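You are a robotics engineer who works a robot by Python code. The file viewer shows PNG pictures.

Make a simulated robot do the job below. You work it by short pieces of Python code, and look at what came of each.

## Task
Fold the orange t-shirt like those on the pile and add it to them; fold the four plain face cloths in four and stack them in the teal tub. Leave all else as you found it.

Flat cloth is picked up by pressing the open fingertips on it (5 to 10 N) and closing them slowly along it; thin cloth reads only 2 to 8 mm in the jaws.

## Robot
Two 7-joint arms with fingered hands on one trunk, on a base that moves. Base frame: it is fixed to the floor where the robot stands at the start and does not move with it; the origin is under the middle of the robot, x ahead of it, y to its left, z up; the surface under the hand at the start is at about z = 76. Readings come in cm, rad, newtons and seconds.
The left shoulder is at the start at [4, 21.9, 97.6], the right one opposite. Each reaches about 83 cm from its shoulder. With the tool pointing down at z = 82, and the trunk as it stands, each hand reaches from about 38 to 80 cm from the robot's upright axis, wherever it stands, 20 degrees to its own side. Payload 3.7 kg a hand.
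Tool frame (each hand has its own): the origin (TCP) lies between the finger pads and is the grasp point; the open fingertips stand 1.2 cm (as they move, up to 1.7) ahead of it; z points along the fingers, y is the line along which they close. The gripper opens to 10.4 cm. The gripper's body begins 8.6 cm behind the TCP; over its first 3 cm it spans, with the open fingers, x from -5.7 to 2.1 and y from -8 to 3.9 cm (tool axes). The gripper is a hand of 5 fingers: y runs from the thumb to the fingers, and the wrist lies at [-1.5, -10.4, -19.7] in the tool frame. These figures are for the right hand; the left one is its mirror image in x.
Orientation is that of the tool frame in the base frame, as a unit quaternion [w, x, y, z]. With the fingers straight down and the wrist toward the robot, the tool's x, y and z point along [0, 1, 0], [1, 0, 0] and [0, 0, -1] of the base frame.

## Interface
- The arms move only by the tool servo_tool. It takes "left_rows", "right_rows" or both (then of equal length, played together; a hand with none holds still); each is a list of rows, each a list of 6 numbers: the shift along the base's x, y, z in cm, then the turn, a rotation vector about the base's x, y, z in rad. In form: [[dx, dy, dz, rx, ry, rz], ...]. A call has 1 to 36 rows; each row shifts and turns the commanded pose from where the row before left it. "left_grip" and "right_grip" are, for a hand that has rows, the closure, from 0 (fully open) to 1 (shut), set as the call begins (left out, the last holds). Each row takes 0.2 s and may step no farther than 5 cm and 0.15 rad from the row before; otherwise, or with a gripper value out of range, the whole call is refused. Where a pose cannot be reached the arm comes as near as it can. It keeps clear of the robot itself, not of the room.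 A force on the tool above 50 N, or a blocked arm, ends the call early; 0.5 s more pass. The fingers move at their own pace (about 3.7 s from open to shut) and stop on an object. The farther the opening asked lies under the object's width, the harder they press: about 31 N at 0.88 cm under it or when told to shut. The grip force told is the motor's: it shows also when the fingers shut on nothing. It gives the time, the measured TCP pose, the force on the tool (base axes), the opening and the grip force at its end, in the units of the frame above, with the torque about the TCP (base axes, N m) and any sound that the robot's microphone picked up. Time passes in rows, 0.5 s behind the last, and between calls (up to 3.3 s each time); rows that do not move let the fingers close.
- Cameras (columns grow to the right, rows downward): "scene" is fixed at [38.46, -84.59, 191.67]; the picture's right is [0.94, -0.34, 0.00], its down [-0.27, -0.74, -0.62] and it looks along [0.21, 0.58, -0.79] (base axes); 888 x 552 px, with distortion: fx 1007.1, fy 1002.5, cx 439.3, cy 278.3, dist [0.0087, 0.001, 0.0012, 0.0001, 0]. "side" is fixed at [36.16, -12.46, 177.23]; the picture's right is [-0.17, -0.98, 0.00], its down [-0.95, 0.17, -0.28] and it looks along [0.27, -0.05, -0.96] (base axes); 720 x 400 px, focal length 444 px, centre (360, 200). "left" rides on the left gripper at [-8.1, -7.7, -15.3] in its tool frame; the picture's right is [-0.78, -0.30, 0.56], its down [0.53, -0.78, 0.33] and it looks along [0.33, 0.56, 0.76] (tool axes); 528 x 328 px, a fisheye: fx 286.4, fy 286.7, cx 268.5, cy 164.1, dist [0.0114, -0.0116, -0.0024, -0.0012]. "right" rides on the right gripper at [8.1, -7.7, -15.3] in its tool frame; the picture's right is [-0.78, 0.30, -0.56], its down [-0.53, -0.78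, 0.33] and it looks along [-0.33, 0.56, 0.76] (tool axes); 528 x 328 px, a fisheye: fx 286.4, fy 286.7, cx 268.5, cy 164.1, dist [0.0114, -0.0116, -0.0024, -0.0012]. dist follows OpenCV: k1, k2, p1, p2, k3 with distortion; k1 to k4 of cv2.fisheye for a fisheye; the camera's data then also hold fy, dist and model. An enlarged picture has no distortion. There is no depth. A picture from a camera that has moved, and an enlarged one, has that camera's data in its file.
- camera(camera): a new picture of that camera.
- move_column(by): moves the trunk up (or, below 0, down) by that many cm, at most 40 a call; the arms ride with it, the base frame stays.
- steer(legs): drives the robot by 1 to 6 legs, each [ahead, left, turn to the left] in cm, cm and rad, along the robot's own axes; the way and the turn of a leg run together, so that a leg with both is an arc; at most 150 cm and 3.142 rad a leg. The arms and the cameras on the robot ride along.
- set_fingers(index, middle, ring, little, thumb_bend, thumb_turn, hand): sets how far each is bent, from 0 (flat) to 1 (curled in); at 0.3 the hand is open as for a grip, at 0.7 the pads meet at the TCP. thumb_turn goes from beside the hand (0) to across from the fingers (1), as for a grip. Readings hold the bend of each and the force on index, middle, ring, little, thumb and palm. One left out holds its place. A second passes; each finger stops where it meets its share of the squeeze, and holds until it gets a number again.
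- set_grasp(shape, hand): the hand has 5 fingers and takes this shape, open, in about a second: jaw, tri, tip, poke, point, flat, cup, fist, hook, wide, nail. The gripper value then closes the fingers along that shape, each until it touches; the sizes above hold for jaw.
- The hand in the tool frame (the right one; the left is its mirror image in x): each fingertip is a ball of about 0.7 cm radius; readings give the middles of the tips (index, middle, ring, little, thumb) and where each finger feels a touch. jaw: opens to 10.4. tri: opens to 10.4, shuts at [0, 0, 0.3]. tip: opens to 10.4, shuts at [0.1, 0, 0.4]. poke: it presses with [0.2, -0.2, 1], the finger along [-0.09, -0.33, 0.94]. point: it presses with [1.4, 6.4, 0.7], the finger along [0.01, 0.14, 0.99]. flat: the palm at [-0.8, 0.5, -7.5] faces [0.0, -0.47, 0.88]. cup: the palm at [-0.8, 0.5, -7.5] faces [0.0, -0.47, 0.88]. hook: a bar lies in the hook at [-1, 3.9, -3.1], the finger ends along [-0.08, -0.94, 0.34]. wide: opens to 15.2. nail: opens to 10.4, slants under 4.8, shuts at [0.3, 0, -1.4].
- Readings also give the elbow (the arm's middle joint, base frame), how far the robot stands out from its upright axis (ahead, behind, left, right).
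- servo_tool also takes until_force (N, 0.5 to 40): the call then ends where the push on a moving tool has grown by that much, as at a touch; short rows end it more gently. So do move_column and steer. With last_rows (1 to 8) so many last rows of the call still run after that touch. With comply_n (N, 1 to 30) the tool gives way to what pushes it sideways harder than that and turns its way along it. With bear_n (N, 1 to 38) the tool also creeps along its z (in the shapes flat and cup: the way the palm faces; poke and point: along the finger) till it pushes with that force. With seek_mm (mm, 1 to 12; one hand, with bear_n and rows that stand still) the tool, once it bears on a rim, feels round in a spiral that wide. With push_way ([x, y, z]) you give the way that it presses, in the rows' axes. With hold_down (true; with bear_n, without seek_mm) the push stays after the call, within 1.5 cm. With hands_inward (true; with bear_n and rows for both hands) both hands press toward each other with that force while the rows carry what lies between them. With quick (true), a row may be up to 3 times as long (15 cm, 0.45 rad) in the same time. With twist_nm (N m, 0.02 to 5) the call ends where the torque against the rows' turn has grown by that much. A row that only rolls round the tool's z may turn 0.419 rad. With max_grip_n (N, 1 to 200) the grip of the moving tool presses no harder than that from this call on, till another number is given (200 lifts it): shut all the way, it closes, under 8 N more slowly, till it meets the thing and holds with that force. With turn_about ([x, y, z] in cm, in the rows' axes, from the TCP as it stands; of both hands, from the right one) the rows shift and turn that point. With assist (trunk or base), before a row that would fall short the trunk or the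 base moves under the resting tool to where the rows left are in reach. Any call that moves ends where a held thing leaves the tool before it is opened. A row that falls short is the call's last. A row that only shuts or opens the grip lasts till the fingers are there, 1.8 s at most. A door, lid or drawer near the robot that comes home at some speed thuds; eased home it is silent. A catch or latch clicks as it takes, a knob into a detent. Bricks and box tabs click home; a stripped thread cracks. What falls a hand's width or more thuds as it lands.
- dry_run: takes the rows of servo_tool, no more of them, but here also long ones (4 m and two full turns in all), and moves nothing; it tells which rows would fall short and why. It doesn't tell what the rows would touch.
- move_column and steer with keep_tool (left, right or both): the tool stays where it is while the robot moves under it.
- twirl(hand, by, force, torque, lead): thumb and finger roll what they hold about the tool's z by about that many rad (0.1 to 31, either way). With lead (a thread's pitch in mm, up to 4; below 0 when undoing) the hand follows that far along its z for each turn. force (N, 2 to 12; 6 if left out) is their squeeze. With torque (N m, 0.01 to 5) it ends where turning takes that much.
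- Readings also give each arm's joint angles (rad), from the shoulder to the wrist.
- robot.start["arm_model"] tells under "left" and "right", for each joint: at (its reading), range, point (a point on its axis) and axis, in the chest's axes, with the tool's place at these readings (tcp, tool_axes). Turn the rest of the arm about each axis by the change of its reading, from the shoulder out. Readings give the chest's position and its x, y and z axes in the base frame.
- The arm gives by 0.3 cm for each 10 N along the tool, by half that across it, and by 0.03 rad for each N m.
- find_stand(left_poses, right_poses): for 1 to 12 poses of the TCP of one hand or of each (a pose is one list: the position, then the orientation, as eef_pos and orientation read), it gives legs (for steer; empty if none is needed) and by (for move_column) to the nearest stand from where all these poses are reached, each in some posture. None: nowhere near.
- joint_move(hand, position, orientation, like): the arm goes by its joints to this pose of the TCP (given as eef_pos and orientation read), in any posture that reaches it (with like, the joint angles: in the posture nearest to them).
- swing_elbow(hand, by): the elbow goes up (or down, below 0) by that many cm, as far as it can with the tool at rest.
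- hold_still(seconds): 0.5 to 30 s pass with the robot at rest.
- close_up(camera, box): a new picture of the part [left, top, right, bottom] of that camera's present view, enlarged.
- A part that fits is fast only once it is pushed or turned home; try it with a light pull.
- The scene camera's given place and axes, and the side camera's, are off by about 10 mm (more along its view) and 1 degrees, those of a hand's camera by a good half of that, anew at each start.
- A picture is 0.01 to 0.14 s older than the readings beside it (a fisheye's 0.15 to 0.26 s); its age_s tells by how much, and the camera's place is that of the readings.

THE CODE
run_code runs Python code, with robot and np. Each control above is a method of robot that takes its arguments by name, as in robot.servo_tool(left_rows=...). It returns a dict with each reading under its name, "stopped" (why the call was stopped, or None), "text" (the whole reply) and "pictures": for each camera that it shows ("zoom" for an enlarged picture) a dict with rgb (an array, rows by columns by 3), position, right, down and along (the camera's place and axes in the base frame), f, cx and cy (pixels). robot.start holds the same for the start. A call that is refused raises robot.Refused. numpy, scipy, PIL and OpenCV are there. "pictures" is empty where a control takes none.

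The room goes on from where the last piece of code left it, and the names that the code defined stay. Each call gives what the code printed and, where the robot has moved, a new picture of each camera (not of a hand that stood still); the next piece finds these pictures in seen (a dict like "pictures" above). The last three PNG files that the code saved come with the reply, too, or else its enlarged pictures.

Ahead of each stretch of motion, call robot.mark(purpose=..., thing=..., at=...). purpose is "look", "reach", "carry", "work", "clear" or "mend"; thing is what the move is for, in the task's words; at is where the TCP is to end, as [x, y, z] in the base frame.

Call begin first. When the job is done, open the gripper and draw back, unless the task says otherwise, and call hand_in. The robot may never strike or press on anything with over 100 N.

Request:
begin()

```text
The code runs in /workdir/runs/start0.
clock: 0.0
left_eef_pos: [55.26, 14.61, 90.48]
left_orientation: [-0.002, 0.707, 0.707, -0.004]
left_wrist_force: [0.0, 0.0, 0.0]
left_torque: [0.0, 0.0, 0.0]
left_opening: 10.37
left_grip_force: 0.0
left_shape: jaw
left_bend: [0.3, 0.3, 0.3, 0.3, 0.3, 0.97]
left_finger forces: [0.0, 0.0, 0.0, 0.0, 0.0, 0.0]
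left_fingertips: [[-0.56, 5.83, 0.24], [1.09, 5.9, 0.4], [2.72, 6.03, -0.05], [4.28, 5.72, -1.86], [0.03, -5.8, 0.22]]
left_joint angles: [1.503, 0.6, -1.052, 1.709, 1.018, -1.7, 0.92]
left_elbow: [31.2, 38.39, 96.8]
right_eef_pos: [49.62, -28.64, 89.82]
right_orientation: [-0.002, 0.707, 0.708, -0.003]
right_wrist_force: [0.0, 0.0, 0.0]
right_torque: [0.0, 0.0, 0.0]
right_opening: 10.37
right_grip_force: 0.2
right_shape: jaw
right_bend: [0.3, 0.3, 0.3, 0.3, 0.3, 0.97]
right_finger forces: [0.0, 0.1, 0.0, 0.0, 0.1, 0.1]
right_fingertips: [[0.62, 5.79, 0.35], [-1.15, 5.95, 0.37], [-2.79, 5.86, 0.0], [-4.31, 5.66, -1.89], [0.0, -5.93, 0.19]]
right_joint angles: [1.312, 1.012, -0.812, 1.93, -1.993, 1.669, -2.421]
right_elbow: [21.79, -48.0, 94.32]
trunk travel left (down, up): [-21.3, 25.9]
robot x, y, heading: [-0.02, -0.03, -0.003]
stands out: [63.0, 43.0, 46.0, 56.0]
chest position: [0.16, -0.06, 97.54]
chest axes: [[1.0, 0.0, -0.0017], [0.0, 1.0, 0.0007], [0.0017, -0.0007, 1.0]]
at 0 s; pictures: scene, right, left, side
```

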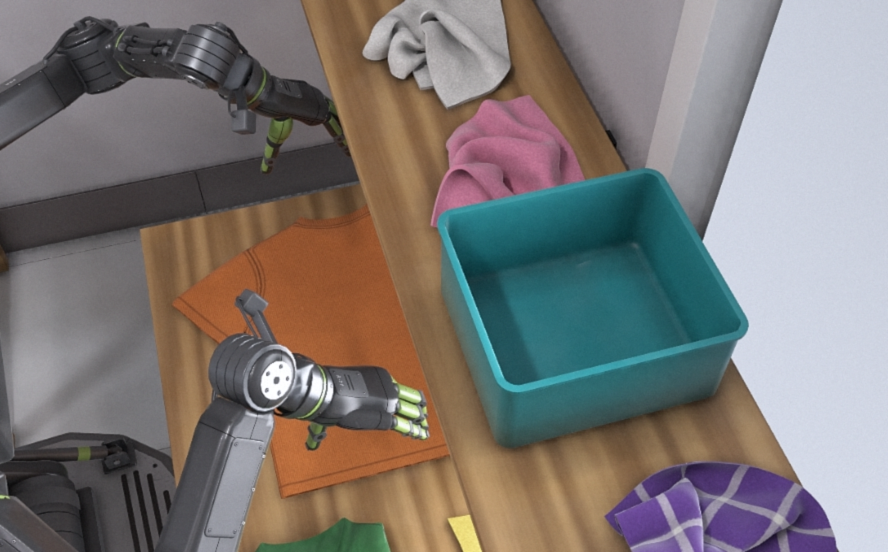

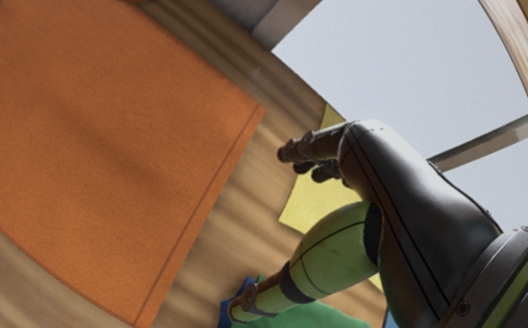

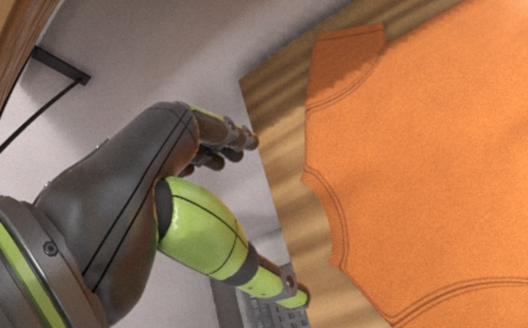

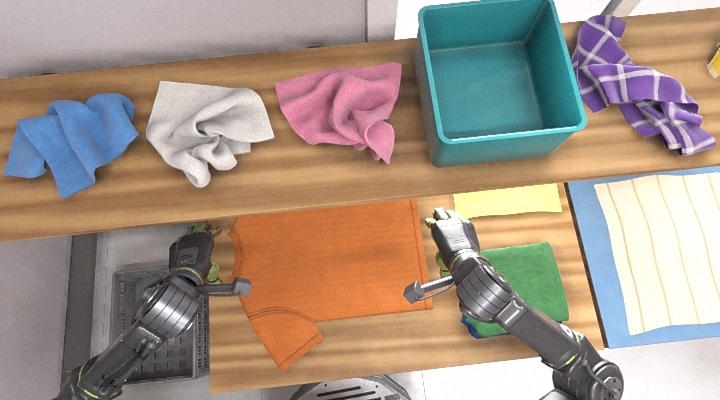

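```python
import os, json
from PIL import Image
print(robot.start.keys())
for k,v in robot.start['pictures'].items():
    print(k,{a:(b if a!='rgb' else b.shape) for a,b in v.items()})
print(robot.start['arm_model'])
print(os.listdir('.'))
for nm,box in [('a',[340,130,720,400]),('b',[0,130,380,400])]:
    r=robot.close_up(camera='side',box=box)
    print(r['text'])
    Image.fromarray(r['pictures']['zoom']['rgb']).save(nm+'.png')
```

```text
dict_keys(['stopped', 'text', 'clock', 'left_eef_pos', 'left_orientation', 'left_wrist_force', 'left_torque', 'left_opening', 'left_grip_force', 'left_shape', 'left_bend', 'left_finger forces', 'left_fingertips', 'left_joint angles', 'left_elbow', 'right_eef_pos', 'right_orientation', 'right_wrist_force', 'right_torque', 'right_opening', 'right_grip_force', 'right_shape', 'right_bend', 'right_finger forces', 'right_fingertips', 'right_joint angles', 'right_elbow', 'trunk travel left (down, up)', 'robot x, y, heading', 'stands out', 'chest position', 'chest axes', 'pictures', 'arm_model'])
scene {'position': array([ 38.46, -84.59, 191.67]), 'right': array([ 0.9414, -0.3372,  0.    ]), 'down': array([-0.2658, -0.7421, -0.6153]), 'along': array([ 0.2075,  0.5793, -0.7883]), 'f': 1007.1, 'cx': 439.3, 'cy': 278.3, 'fy': 1002.5, 'dist': array([0.0087, 0.001 , 0.0012, 0.0001, 0.    ]), 'model': 'radial', 'age_s': 0.048, 'rgb': (552, 888, 3)}
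right {'position': array([ 42.05, -20.56, 105.23]), 'right': array([ 0.3011, -0.7753,  0.5551]), 'down': array([-0.7792, -0.5356, -0.3255]), 'along': array([ 0.5497, -0.3346, -0.7654]), 'f': 286.4, 'cx': 268.5, 'cy': 164.1, 'fy': 286.7, 'dist': array([ 0.0114, -0.0116, -0.0024, -0.0012]), 'model': 'fisheye', 'age_s': 0.251, 'rgb': (328, 528, 3)}
left {'position': array([ 47.68,   6.58, 105.85]), 'right': array([-0.3018, -0.7773, -0.5521]), 'down': array([-0.7791,  0.5349, -0.327 ]), 'along': array([ 0.5495,  0.3315, -0.7669]), 'f': 286.4, 'cx': 268.5, 'cy': 164.1, 'fy': 286.7, 'dist': array([ 0.0114, -0.0116, -0.0024, -0.0012]), 'model': 'fisheye', 'age_s': 0.202, 'rgb': (328, 528, 3)}
side {'position': array([ 36.16, -12.46, 177.23]), 'right': array([-0.175 , -0.9846,  0.    ]), 'down': array([-0.9465,  0.1683, -0.2754]), 'along': array([ 0.2711, -0.0482, -0.9613]), 'f': 443.8, 'cx': 360.0, 'cy': 200.0, 'age_s': 0.02, 'rgb': (400, 720, 3)}
{'left': {'at': [1.50343, 0.59987, -1.05174, 1.70868, 1.017, -1.70065, 0.92049], 'range': [[-1.15192, 2.96706], [-0.40143, 2.56563], [-2.56563, 2.56563], [0.03491, 2.51327], [-2.86234, 2.86234], [-2.00713, 2.00713], [-3.00197, 3.00197]], 'point': [[3.84, 15.13, 0.06], [3.84, 21.98, 0.05], [11.68, 27.35, -0.47], [31.01, 38.45, -0.75], [36.56, 32.0, 3.64], [44.6, 16.33, 12.92], [47.89, 16.31, 8.52]], 'axis': [[0.0, -1.0, 0.0007], [0.0656, 0.0007, 0.9978], [-0.8236, -0.5645, 0.0546], [0.2225, -0.4101, -0.8845], [-0.4035, 0.7871, -0.4665], [-0.6378, -0.6075, -0.4734], [-0.5982, 0.0036, 0.8013]], 'slides': [False, False, False, False, False, False, False], 'tcp': [54.95, 14.74, -6.84], 'tool_axes': [[0.0, 1.0, -0.0045], [1.0, -0.0001, -0.0045], [-0.0045, -0.0045, -1.0]]}, 'right': {'at': [1.31319, 1.01177, -0.8121, 1.93068, -1.99229, 1.66853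, -2.42077], 'range': [[-1.15192, 2.96706], [-0.40143, 2.56563], [-2.56563, 2.56563], [0.03491, 2.51327], [-2.86234, 2.86234], [-2.00713, 2.00713], [-3.00197, 3.00197]], 'point': [[3.84, -15.0, 0.08], [3.84, -21.85, 0.08], [8.72, -29.92, -1.19], [21.65, -47.97, -3.14], [28.21, -43.11, 1.88], [38.95, -29.99, 12.31], [42.24, -29.99, 7.9]], 'axis': [[0.0, -1.0, 0.0007], [-0.2532, -0.0006, -0.9674], [0.5131, -0.8478, -0.1337], [-0.3805, -0.3643, 0.85], [0.5394, 0.6592, 0.524], [-0.5298, 0.7493, -0.3973], [0.5988, -0.0013, -0.8009]], 'slides': [False, False, False, False, False, False, False], 'tcp': [49.31, -28.53, -7.46], 'tool_axes': [[-0.0016, 1.0, -0.0028], [1.0, 0.0016, -0.0038], [-0.0038, -0.0028, -1.0]]}}
['now.json', '.link', '.new', '.mark', '.shown', 'printed.txt', 'pics']
1.48 times; it has an f, cx and cy of its own
1.48 times; it has an f, cx and cy of its own
at 0 s; pictures: a.png, b.png
```

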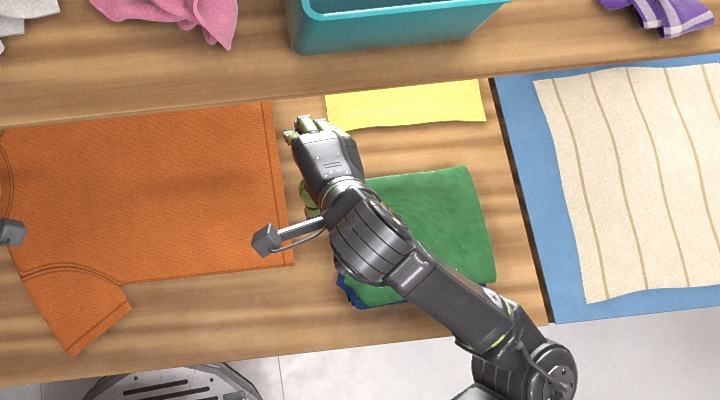

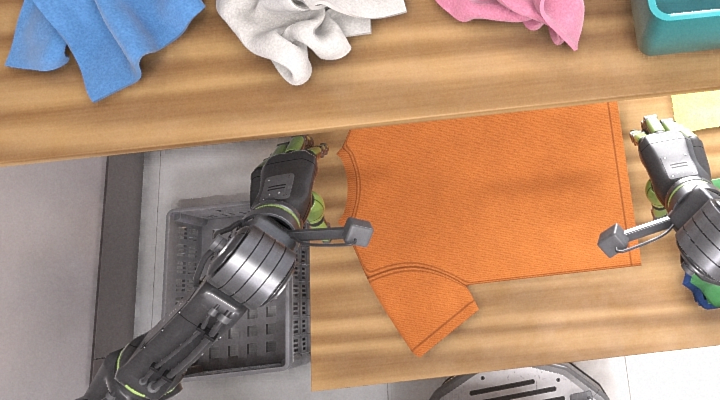

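```python
import cv2
from scipy.spatial.transform import Rotation as Rot
def Kof(p): return np.array([[p['f'],0,p['cx']],[0,p.get('fy',p['f']),p['cy']],[0,0,1.]])
def Rof(p): return np.array([p['right'],p['down'],p['along']],float)
def ray(p,uv):
    uv=np.array(uv,float).reshape(-1,1,2)
    m=p.get('model')
    if m=='fisheye': n=cv2.fisheye.undistortPoints(uv,Kof(p),np.array(p['dist'],float).reshape(4,1))
    elif m=='radial': n=cv2.undistortPoints(uv,Kof(p),np.array(p['dist'],float))
    else: n=cv2.undistortPoints(uv,Kof(p),None)
    n=n.reshape(-1,2); d=np.c_[n,np.ones(len(n))]@Rof(p)
    return d/np.linalg.norm(d,axis=1,keepdims=True)
def onz(p,uv,z):
    d=ray(p,uv); o=np.array(p['position'],float)
    return o+d*((z-o[2])/d[:,2:3])
def proj(p,X):
    X=np.array(X,float).reshape(-1,3); c=(X-p['position'])@Rof(p).T
    m=p.get('model')
    if m=='fisheye':
        r=np.hypot(c[:,0],c[:,1]); th=np.arctan2(r,c[:,2]); k=p['dist']
        td=th*(1+k[0]*th**2+k[1]*th**4+k[2]*th**6+k[3]*th**8)
        s=td/np.maximum(r,1e-9)
        return np.c_[p['f']*c[:,0]*s+p['cx'],p['fy']*c[:,1]*s+p['cy']]
    dist=np.array(p['dist'],float) if m=='radial' else np.zeros(5)
    return cv2.projectPoints(c.reshape(-1,1,3),np.zeros(3),np.zeros(3),Kof(p),dist)[0].reshape(-1,2)
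def tri(*pairs):
    A=np.zeros((3,3));b=np.zeros(3);L=[]
    for p,uv in pairs:
        d=ray(p,uv)[0];o=np.array(p['position'],float);M=np.eye(3)-np.outer(d,d);A+=M;b+=M@o;L.append((M,o))
    x=np.linalg.solve(A,b)
    return x.round(2),[round(float(np.linalg.norm(M@(x-o))),2) for M,o in L]
def ortho(p,z,x0,x1,y0,y1,s=10,grid=5,name=None):
    # top view: up = +x, left = +y
    H=int((x1-x0)*s);W=int((y1-y0)*s)
    xs=x1-(np.arange(H)+.5)/s; ys=y1-(np.arange(W)+.5)/s
    X,Y=np.meshgrid(xs,ys,indexing='ij')
    uv=proj(p,np.c_[X.ravel(),Y.ravel(),np.full(X.size,z)]).reshape(H,W,2).astype(np.float32)
    im=cv2.remap(np.ascontiguousarray(p['rgb']),uv[...,0],uv[...,1],cv2.INTER_CUBIC)
    if grid:
        ov=im.copy()
        for x in np.arange(np.ceil(x0/grid)*grid,x1,grid):
            r=int((x1-x)*s);cv2.line(ov,(0,r),(W,r),(255,255,255),1)
        for y in np.arange(np.ceil(y0/grid)*grid,y1,grid):
            c=int((y1-y)*s);cv2.line(ov,(c,0),(c,H),(255,255,255),1)
        im=cv2.addWeighted(ov,.3,im,.7,0)
        for x in np.arange(np.ceil(x0/grid)*grid,x1,grid):
            cv2.putText(im,'%d'%x,(2,int((x1-x)*s)-2),0,.4,(255,255,0),1)
        for y in np.arange(np.ceil(y0/grid)*grid,y1,grid):
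            cv2.putText(im,'%d'%y,(int((y1-y)*s)+2,12),0,.4,(255,255,0),1)
    if name: Image.fromarray(im).save(name)
    return im
def big(p,name,k=2):
    Image.fromarray(p['rgb']).resize((int(p['rgb'].shape[1]*k),int(p['rgb'].shape[0]*k)),Image.LANCZOS).save(name)
def zoom(cam,box,name=None):
    z=robot.close_up(camera=cam,box=box)['pictures']['zoom']
    if name: Image.fromarray(z['rgb']).save(name)
    return z
P0=robot.start['pictures']
sc,sd,L0,R0=P0['scene'],P0['side'],P0['left'],P0['right']
print('shirt hem near corner',tri((sc,(282,497)),(sd,(433,308)),(R0,(150,327))))
print('sleeve tip',tri((sc,(171,304)),(sd,(283,371))))
print('table corner',tri((sc,(140,229)),(sd,(210,393))))
print('tub rim corners')
print(tri((sc,(437,214)),(sd,(437,141))))
print(tri((sc,(503,392)),(sd,(587,126))))
print(tri((sc,(657,168)),(sd,(417,10))))
print('tub base',tri((sc,(503,446)),(sd,(552,152))))
print('white corner',tri((sc,(448,108)),(sd,(274,138))))
print('pink corner',tri((sc,(431,226)),(sd,(389,165))))
print('yellow',tri((sc,(448,518)),(sd,(455,210))))
big(sd,'a.png',2);big(R0,'b.png',2);big(L0,'c.png',2)
```

```text
shirt hem near corner (array([ 38.48, -27.67,  79.46]), [0.41, 1.46, 1.09])
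sleeve tip (array([31.07,  4.3 , 81.77]), [0.56, 0.56])
table corner (array([29.46, 19.05, 81.98]), [0.46, 0.46])
tub rim corners
(array([ 58.46, -26.77, 122.44]), [0.54, 0.54])
(array([ 56.83, -46.84, 123.07]), [0.55, 0.55])
(array([ 79.78, -28.55, 122.37]), [0.87, 0.87])
tub base (array([ 57.39, -46.44, 113.05]), [0.69, 0.69])
white corner (array([ 67.63,  -4.02, 112.8 ]), [0.86, 0.86])
pink corner (array([ 59.61, -20.93, 113.79]), [0.82, 0.82])
yellow (array([ 56.71, -37.64,  81.81]), [0.38, 0.38])
at 0 s; pictures: a.png, b.png, c.png
```

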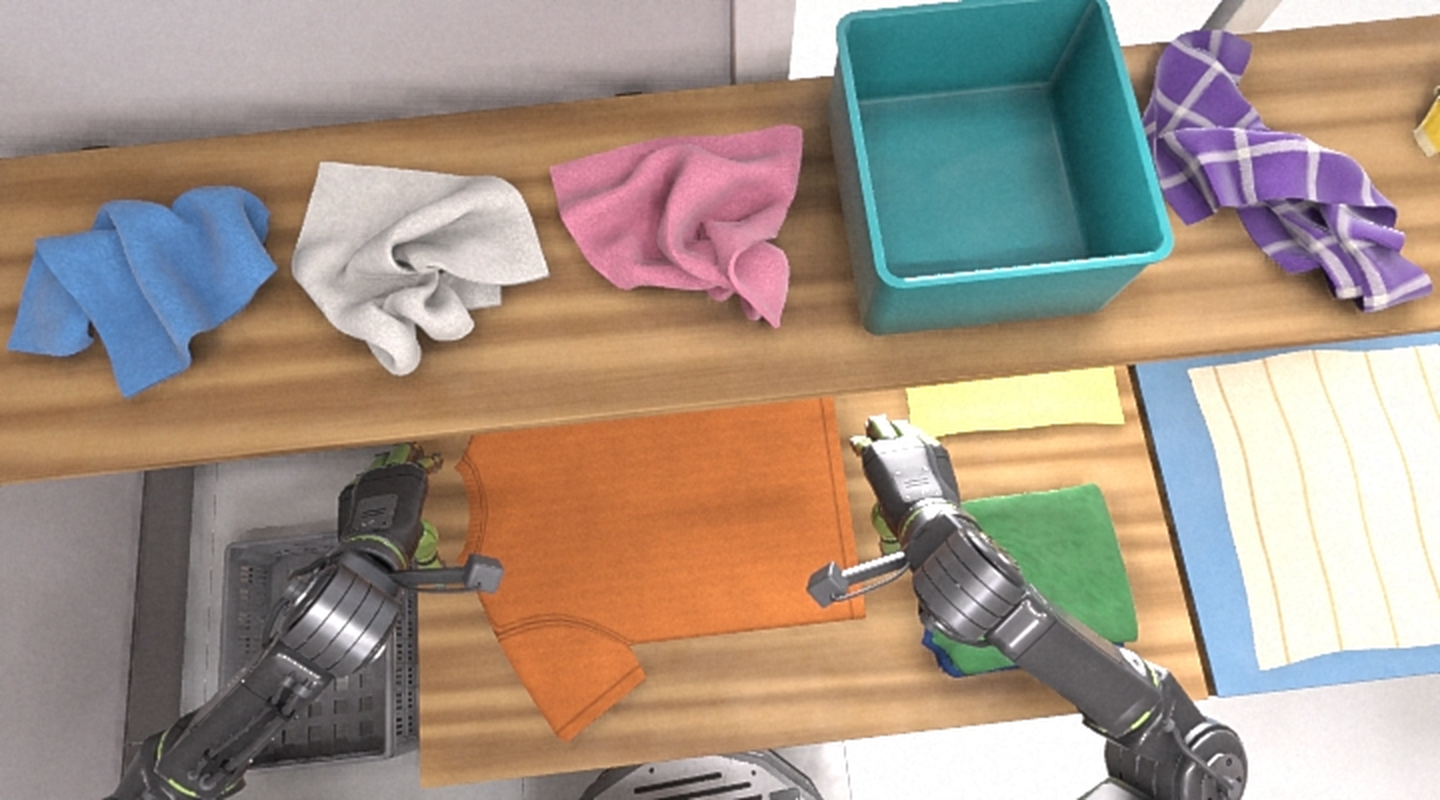

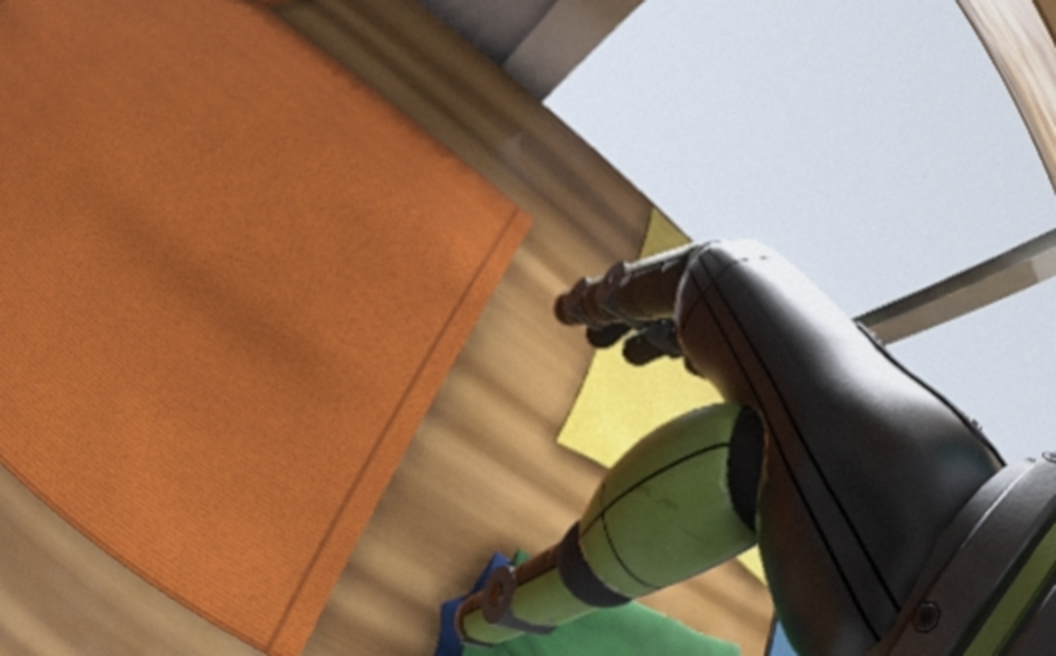

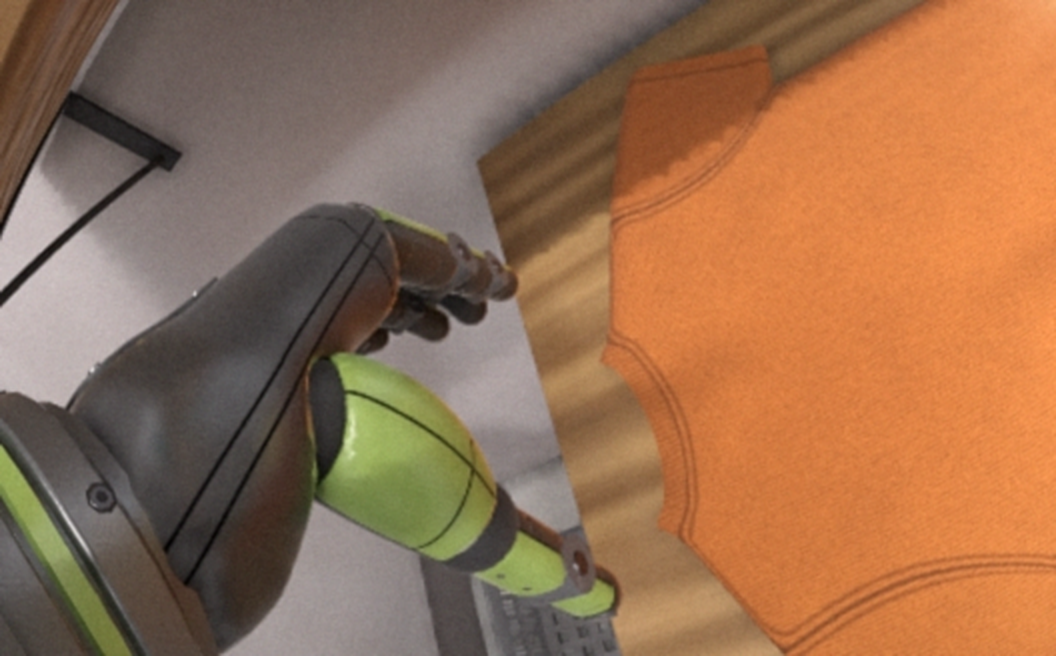

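```python
z1=zoom('side',[410,190,600,350],'a.png')
z2=zoom('scene',[220,350,520,552],'b.png')
z3=zoom('scene',[130,80,430,340],'c.png')
for z in (z1,z2,z3): print({a:(b if a!='rgb' else b.shape) for a,b in z.items()})
```

```text
{'position': array([ 36.16, -12.46, 177.23]), 'right': array([-0.175 , -0.9846,  0.    ]), 'down': array([-0.9465,  0.1683, -0.2754]), 'along': array([ 0.2711, -0.0482, -0.9613]), 'f': 1109.4, 'cx': -2.5, 'cy': 25.0, 'age_s': 0.02, 'rgb': (400, 720, 3)}
{'position': array([ 38.46, -84.59, 191.67]), 'right': array([ 0.9414, -0.3372,  0.    ]), 'down': array([-0.2658, -0.7421, -0.6153]), 'along': array([ 0.2075,  0.5793, -0.7883]), 'f': 2732.5, 'cx': 631.7, 'cy': -195.3, 'age_s': 0.048, 'rgb': (549, 888, 3)}
{'position': array([ 38.46, -84.59, 191.67]), 'right': array([ 0.9414, -0.3372,  0.    ]), 'down': array([-0.2658, -0.7421, -0.6153]), 'along': array([ 0.2075,  0.5793, -0.7883]), 'f': 2117.5, 'cx': 778.7, 'cy': 419.0, 'age_s': 0.048, 'rgb': (549, 888, 3)}
at 0 s; pictures: a.png, b.png, c.png
```

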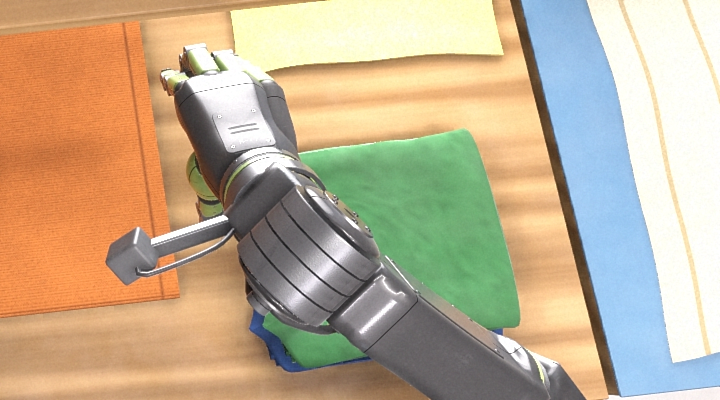

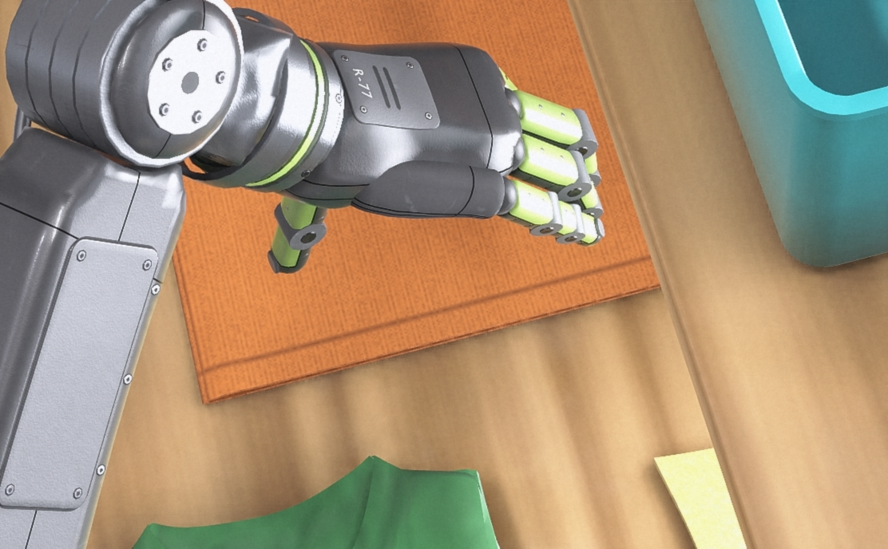

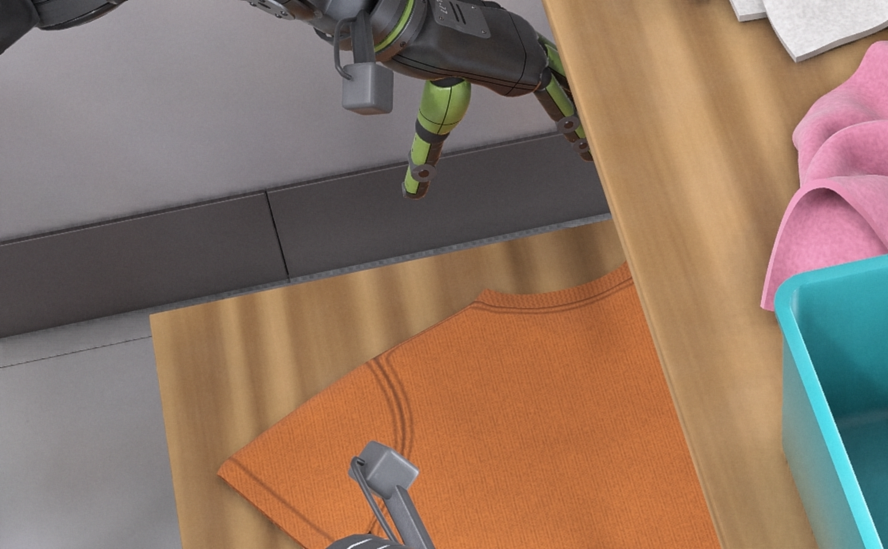

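```python
z4=zoom('side',[150,200,366,400],'a.png')
z5=zoom('left',[230,0,528,328],'b.png')
z6=zoom('right',[60,0,400,328],'c.png')
for z in (z4,z5,z6): print({a:(b if a!='rgb' else b.shape) for a,b in z.items()})
```

```text
{'position': array([ 36.16, -12.46, 177.23]), 'right': array([-0.175 , -0.9846,  0.    ]), 'down': array([-0.9465,  0.1683, -0.2754]), 'along': array([ 0.2711, -0.0482, -0.9613]), 'f': 887.5, 'cx': 564.0, 'cy': 0.0, 'age_s': 0.02, 'rgb': (400, 720, 3)}
{'position': array([ 47.68,   6.58, 105.85]), 'right': array([-0.3018, -0.7773, -0.5521]), 'down': array([-0.7791,  0.5349, -0.327 ]), 'along': array([ 0.5495,  0.3315, -0.7669]), 'f': 263.8, 'cx': 74.7, 'cy': 264.0, 'age_s': 0.202, 'rgb': (528, 528, 3)}
{'position': array([ 42.05, -20.56, 105.23]), 'right': array([ 0.3011, -0.7753,  0.5551]), 'down': array([-0.7792, -0.5356, -0.3255]), 'along': array([ 0.5497, -0.3346, -0.7654]), 'f': 320.8, 'cx': 341.5, 'cy': 264.1, 'age_s': 0.251, 'rgb': (528, 528, 3)}
at 0 s; pictures: a.png, b.png, c.png
```

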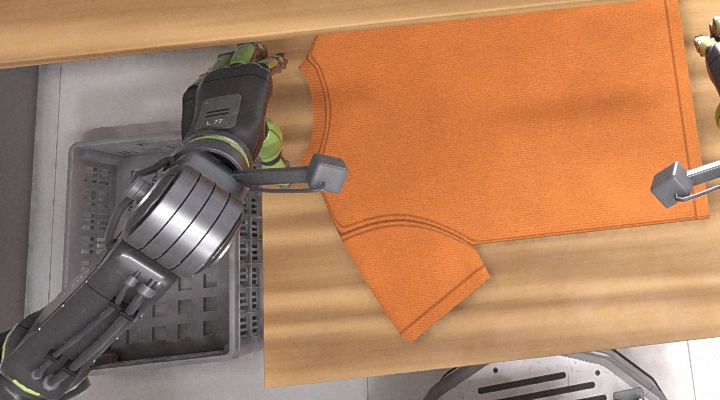

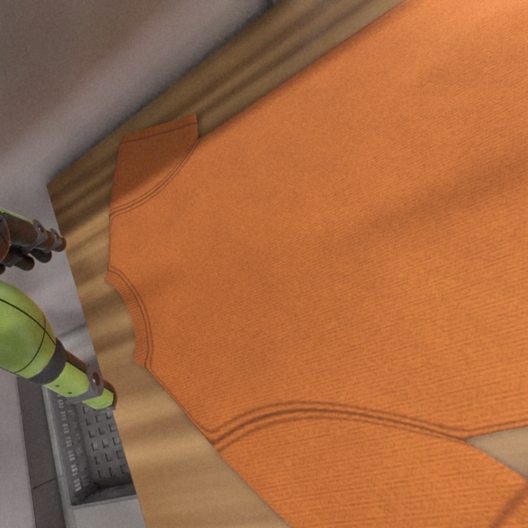

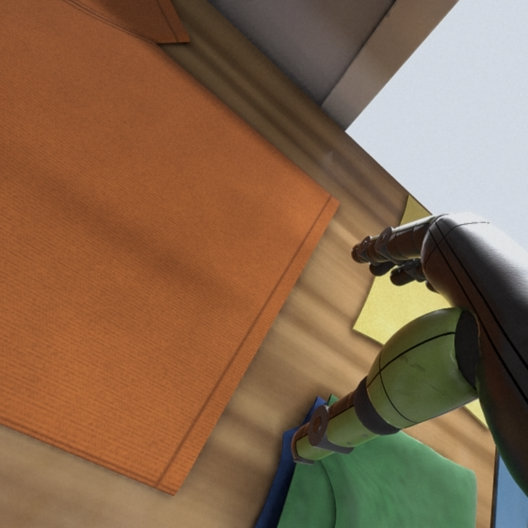

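```python
from scipy.optimize import least_squares
def q2R(q): return Rot.from_quat([q[1],q[2],q[3],q[0]]).as_matrix()
def R2q(R):
    q=Rot.from_matrix(R).as_quat(); return [float(q[3]),float(q[0]),float(q[1]),float(q[2])]
CORR={k:np.zeros(6) for k in ['scene','side','left','right']}
def fix(p,cam,c=None):
    c=CORR[cam] if c is None else c
    R=Rof(p); q=dict(p); q['position']=np.array(p['position'])+c[:3]@R
    R2=Rot.from_rotvec(c[3:]).as_matrix().T@R
    q['right'],q['down'],q['along']=R2
    return q
def tips(r,h): return np.array(r[h+'_eef_pos'])+np.array(r[h+'_fingertips'])@q2R(r[h+'_orientation']).T
S0=robot.start
tL,tR=tips(S0,'left'),tips(S0,'right')
# (name, z or None, [(cam,pic,uv)])
OBS=[
('tc',76,[('scene',z3,(150,315)),('side',z4,(265.5,387))]),
('slv1',76.2,[('scene',z3,(218,472)),('side',z4,(411,342))]),
('colN',76.2,[('scene',z3,(487,289)),('left',z5,(134,361))]),
('colF',76.2,[('side',z4,(299,66)),('left',z5,(106,278))]),
('shN',76.2,[('scene',z3,(369,361)),('side',z4,(341,237)),('left',z5,(215,446))]),
('pitN',76.2,[('side',z4,(476,244)),('left',z5,(468,438))]),
('hemN',76.2,[('scene',z2,(204,404)),('side',z4,(709.5,218)),('right',z6,(174,495))]),
('yelN',76.2,[('scene',z2,(655,459)),('right',z6,(352,329))]),
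('slvF2',76.2,[('left',z5,(196,114)),('right',z6,(190,42))]),
('pitF',76.2,[('left',z5,(199,139)),('right',z6,(157,43))]),
('white',None,[('scene',z3,(797,61)),('side',sd,(274.3,137.3))]),
('pink',None,[('scene',z3,(762,308)),('side',sd,(389,163.5))]),
]
KNOWN=[(tR[4],[('scene',z2,(287,256)),('right',z6,(304,449))]),
(tL[4],[('scene',z3,(415,186)),('left',z5,(104,398))]),
(tL[0],[('left',z5,(57,244))]),(tR[0],[('right',z6,(362,252))]),
(np.array(L0['position'])-1.0*np.array(L0['along']),[('scene',z3,(367,88)),('side',z4,(328,173))]),
(np.array(R0['position'])-1.0*np.array(R0['along']),[('scene',z3,(384,472)),('side',z1,(132,254))]),
]
cams=list(CORR)
def BA(OBS,KNOWN,verbose=True):
    X0=[tri(*[(fix(p,c),uv) for c,p,uv in o])[0] if z is None else onz(fix(o[0][1],o[0][0]),o[0][2],z)[0] for n,z,o in OBS]
    x0=np.r_[np.concatenate([CORR[c] for c in cams]),np.ravel(X0),np.ravel([k[0] for k in KNOWN])]
    def res(x,show=False):
        C={c:x[6*i:6*i+6] for i,c in enumerate(cams)}; X=x[24:].reshape(-1,3); r=[]
        for c in cams:
            s=1 if c in('scene','side') else .55
            r+=list(C[c]/(s*np.array([.7,.7,1.3,.012,.012,.012])))
        for (n,z,o),Xi in zip(OBS,X):
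            if z is not None: r.append((Xi[2]-z)/.4)
            e=[(proj(fix(p,c,C[c]),Xi)[0]-uv)/p['f']*np.linalg.norm(Xi-p['position']) for c,p,uv in o]
            r+=list(np.ravel(e)/.12)
            if show: print(n,Xi.round(2),np.round(e,2).tolist())
        for (Xk,o),Xi in zip(KNOWN,X[len(OBS):]):
            r+=list((Xi-Xk)/.35)
            e=[(proj(fix(p,c,C[c]),Xi)[0]-uv)/p['f']*np.linalg.norm(Xi-p['position']) for c,p,uv in o]
            r+=list(np.ravel(e)/.15)
            if show: print('known',(Xi-Xk).round(2),np.round(e,2).tolist())
        return np.array(r)
    s=least_squares(res,x0,loss='soft_l1',f_scale=2)
    for i,c in enumerate(cams): CORR[c]=s.x[6*i:6*i+6]
    if verbose:
        res(s.x,True); print({c:CORR[c].round(3).tolist() for c in cams},s.cost)
BA(OBS,KNOWN)
scf,sdf=fix(sc,'scene'),fix(sd,'side')
print('tub rim corners')
print(tri((scf,(437,214)),(sdf,(437,141))))
print(tri((scf,(503,392)),(sdf,(587,126))))
print(tri((scf,(657,168)),(sdf,(417,10))))
print('tub base',tri((scf,(503,446)),(sdf,(552,152))))
ortho(sdf,76.2,20,95,-90,30,s=10,name='a.png')
a=ortho(fix(L0,'left'),76.2,25,100,-40,25,s=10)
b=ortho(fix(R0,'right'),76.2,25,100,-70,0,s=10)
Image.fromarray(np.hstack([a,b])).save('b.png')
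ortho(sdf,109,45,95,-85,45,s=10,name='c.png')
```

```text
tc [30.09 22.46 76.07] [[0.03, 0.01], [-0.0, 0.03]]
slv1 [31.9   6.81 76.33] [[-0.06, 0.04], [-0.03, -0.06]]
colN [53.17 16.8  75.91] [[-0.09, -0.02], [0.01, -0.07]]
colF [63.8  15.74 76.19] [[0.04, -0.01], [-0.04, 0.02]]
shN [43.86 13.04 76.  ] [[0.15, -0.05], [0.01, 0.04], [0.02, 0.05]]
pitN [40.54 -1.45 76.19] [[-0.01, 0.02], [0.0, -0.01]]
hemN [ 38.79 -27.22  76.05] [[-0.02, -0.02], [0.03, -0.03], [-0.01, -0.0]]
yelN [ 57.06 -36.85  76.21] [[-0.0, 0.0], [-0.0, -0.0]]
slvF2 [77.39 -5.25 76.25] [[0.05, 0.1], [0.08, -0.07]]
pitF [73.93 -3.48 76.03] [[-0.03, -0.09], [-0.06, 0.05]]
white [ 69.76  -2.23 109.17] [[0.02, -0.02], [0.01, 0.03]]
pink [ 61.32 -19.83 110.58] [[0.02, -0.01], [0.01, 0.02]]
known [-0.08 -0.07 -0.12] [[-0.07, -0.01], [0.04, -0.05]]
known [-0.13 -0.11 -0.17] [[-0.03, -0.04], [0.0, -0.04]]
known [ 0.14 -0.1   0.08] [[0.0, 0.03]]
known [ 0.23 -0.06  0.22] [[-0.04, 0.04]]
known [-0.32 -0.08  0.32] [[0.01, 0.12], [-0.1, -0.06]]
known [-0.15  0.18  0.27] [[0.02, 0.07], [-0.03, -0.02]]
{'scene': [-0.013, 0.724, 0.52, -0.006, 0.005, 0.006], 'side': [-1.36, -0.429, 0.687, 0.007, -0.006, 0.002], 'left': [0.213, 0.039, -0.206, -0.004, 0.002, 0.001], 'right': [-0.073, -0.564, -0.03, 0.006, -0.001, 0.003]} 12.430593136881667
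tub rim corners
(array([ 59.91, -25.89, 119.61]), [0.19, 0.19])
(array([ 58.07, -46.56, 120.45]), [0.19, 0.19])
(array([ 81.9 , -27.74, 119.63]), [0.01, 0.01])
tub base (array([ 58.72, -46.15, 110.01]), [0.1, 0.1])
at 0 s; pictures: a.png, b.png, c.png
```

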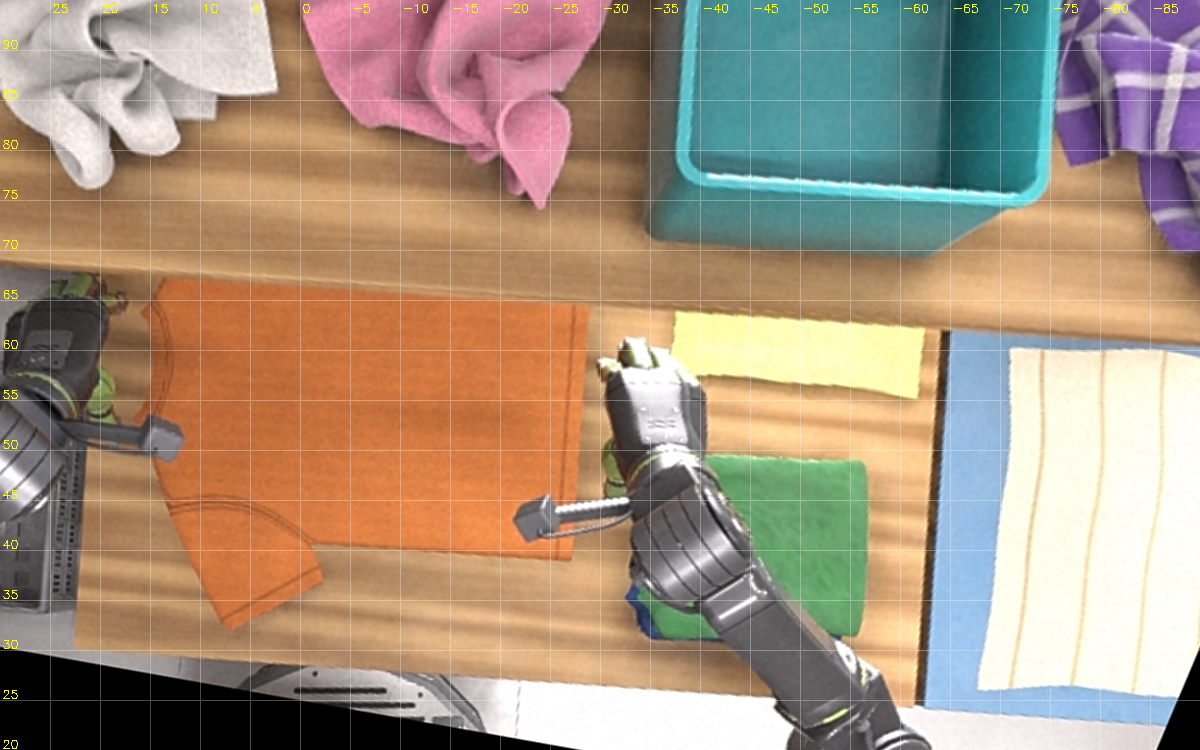

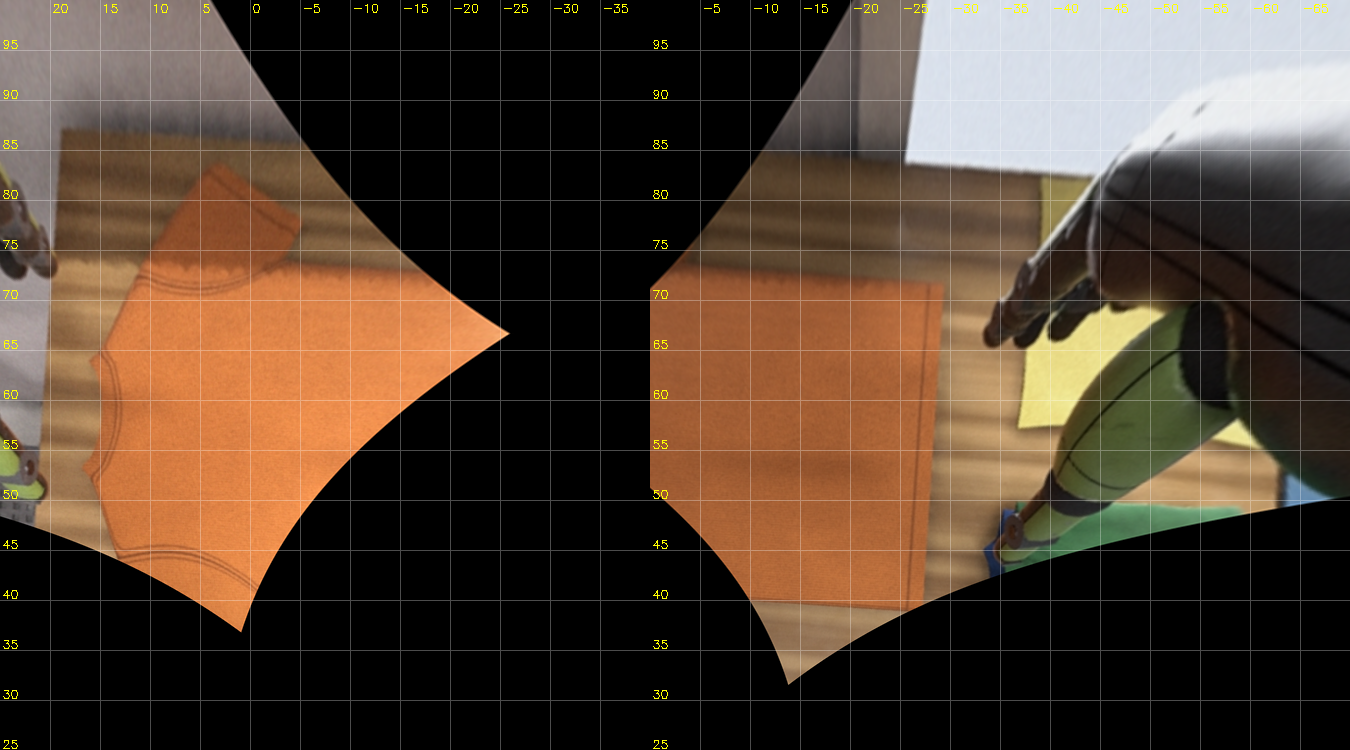

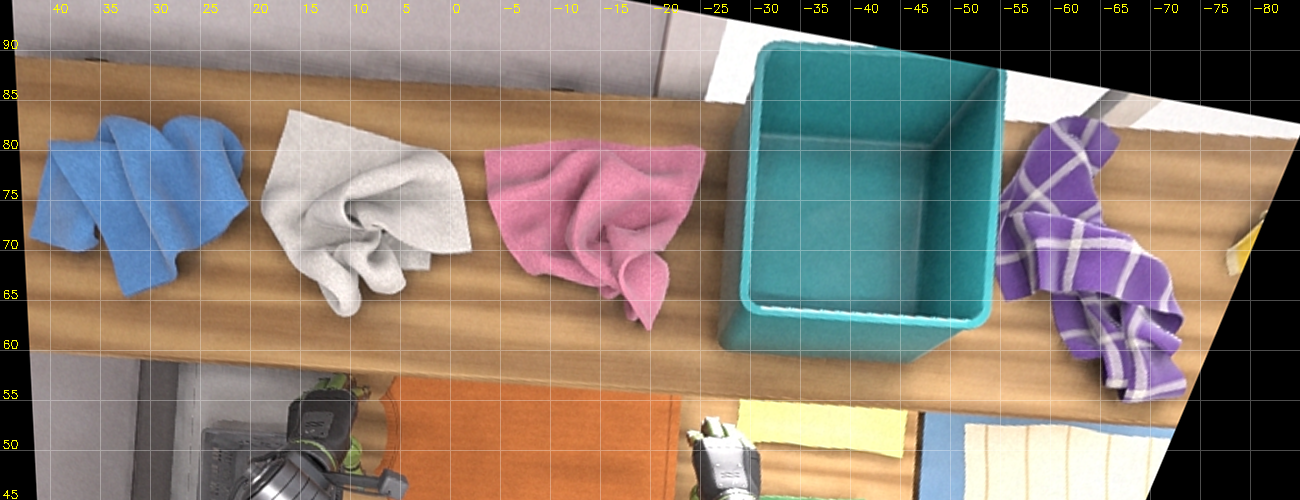

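```python
z7=zoom('right',[190,240,400,328],'a.png')
z8=zoom('scene',[240,490,420,552],'b.png')
z9=zoom('left',[0,0,200,200],'c.png')
for z in (z7,z8,z9): print({a:(b if a!='rgb' else b.shape) for a,b in z.items()})
```

```text
{'position': array([ 42.05, -20.56, 105.23]), 'right': array([ 0.3011, -0.7753,  0.5551]), 'down': array([-0.7792, -0.5356, -0.3255]), 'along': array([ 0.5497, -0.3346, -0.7654]), 'f': 600.9, 'cx': 190.1, 'cy': -28.1, 'age_s': 0.251, 'rgb': (528, 528, 3)}
{'position': array([ 38.46, -84.59, 191.67]), 'right': array([ 0.9414, -0.3372,  0.    ]), 'down': array([-0.2658, -0.7421, -0.6153]), 'along': array([ 0.2075,  0.5793, -0.7883]), 'f': 4973.6, 'cx': 983.0, 'cy': -836.7, 'age_s': 0.048, 'rgb': (549, 888, 3)}
{'position': array([ 47.68,   6.58, 105.85]), 'right': array([-0.3018, -0.7773, -0.5521]), 'down': array([-0.7791,  0.5349, -0.327 ]), 'along': array([ 0.5495,  0.3315, -0.7669]), 'f': 357.6, 'cx': 615.4, 'cy': 418.8, 'age_s': 0.202, 'rgb': (528, 528, 3)}
at 0 s; pictures: a.png, b.png, c.png
```

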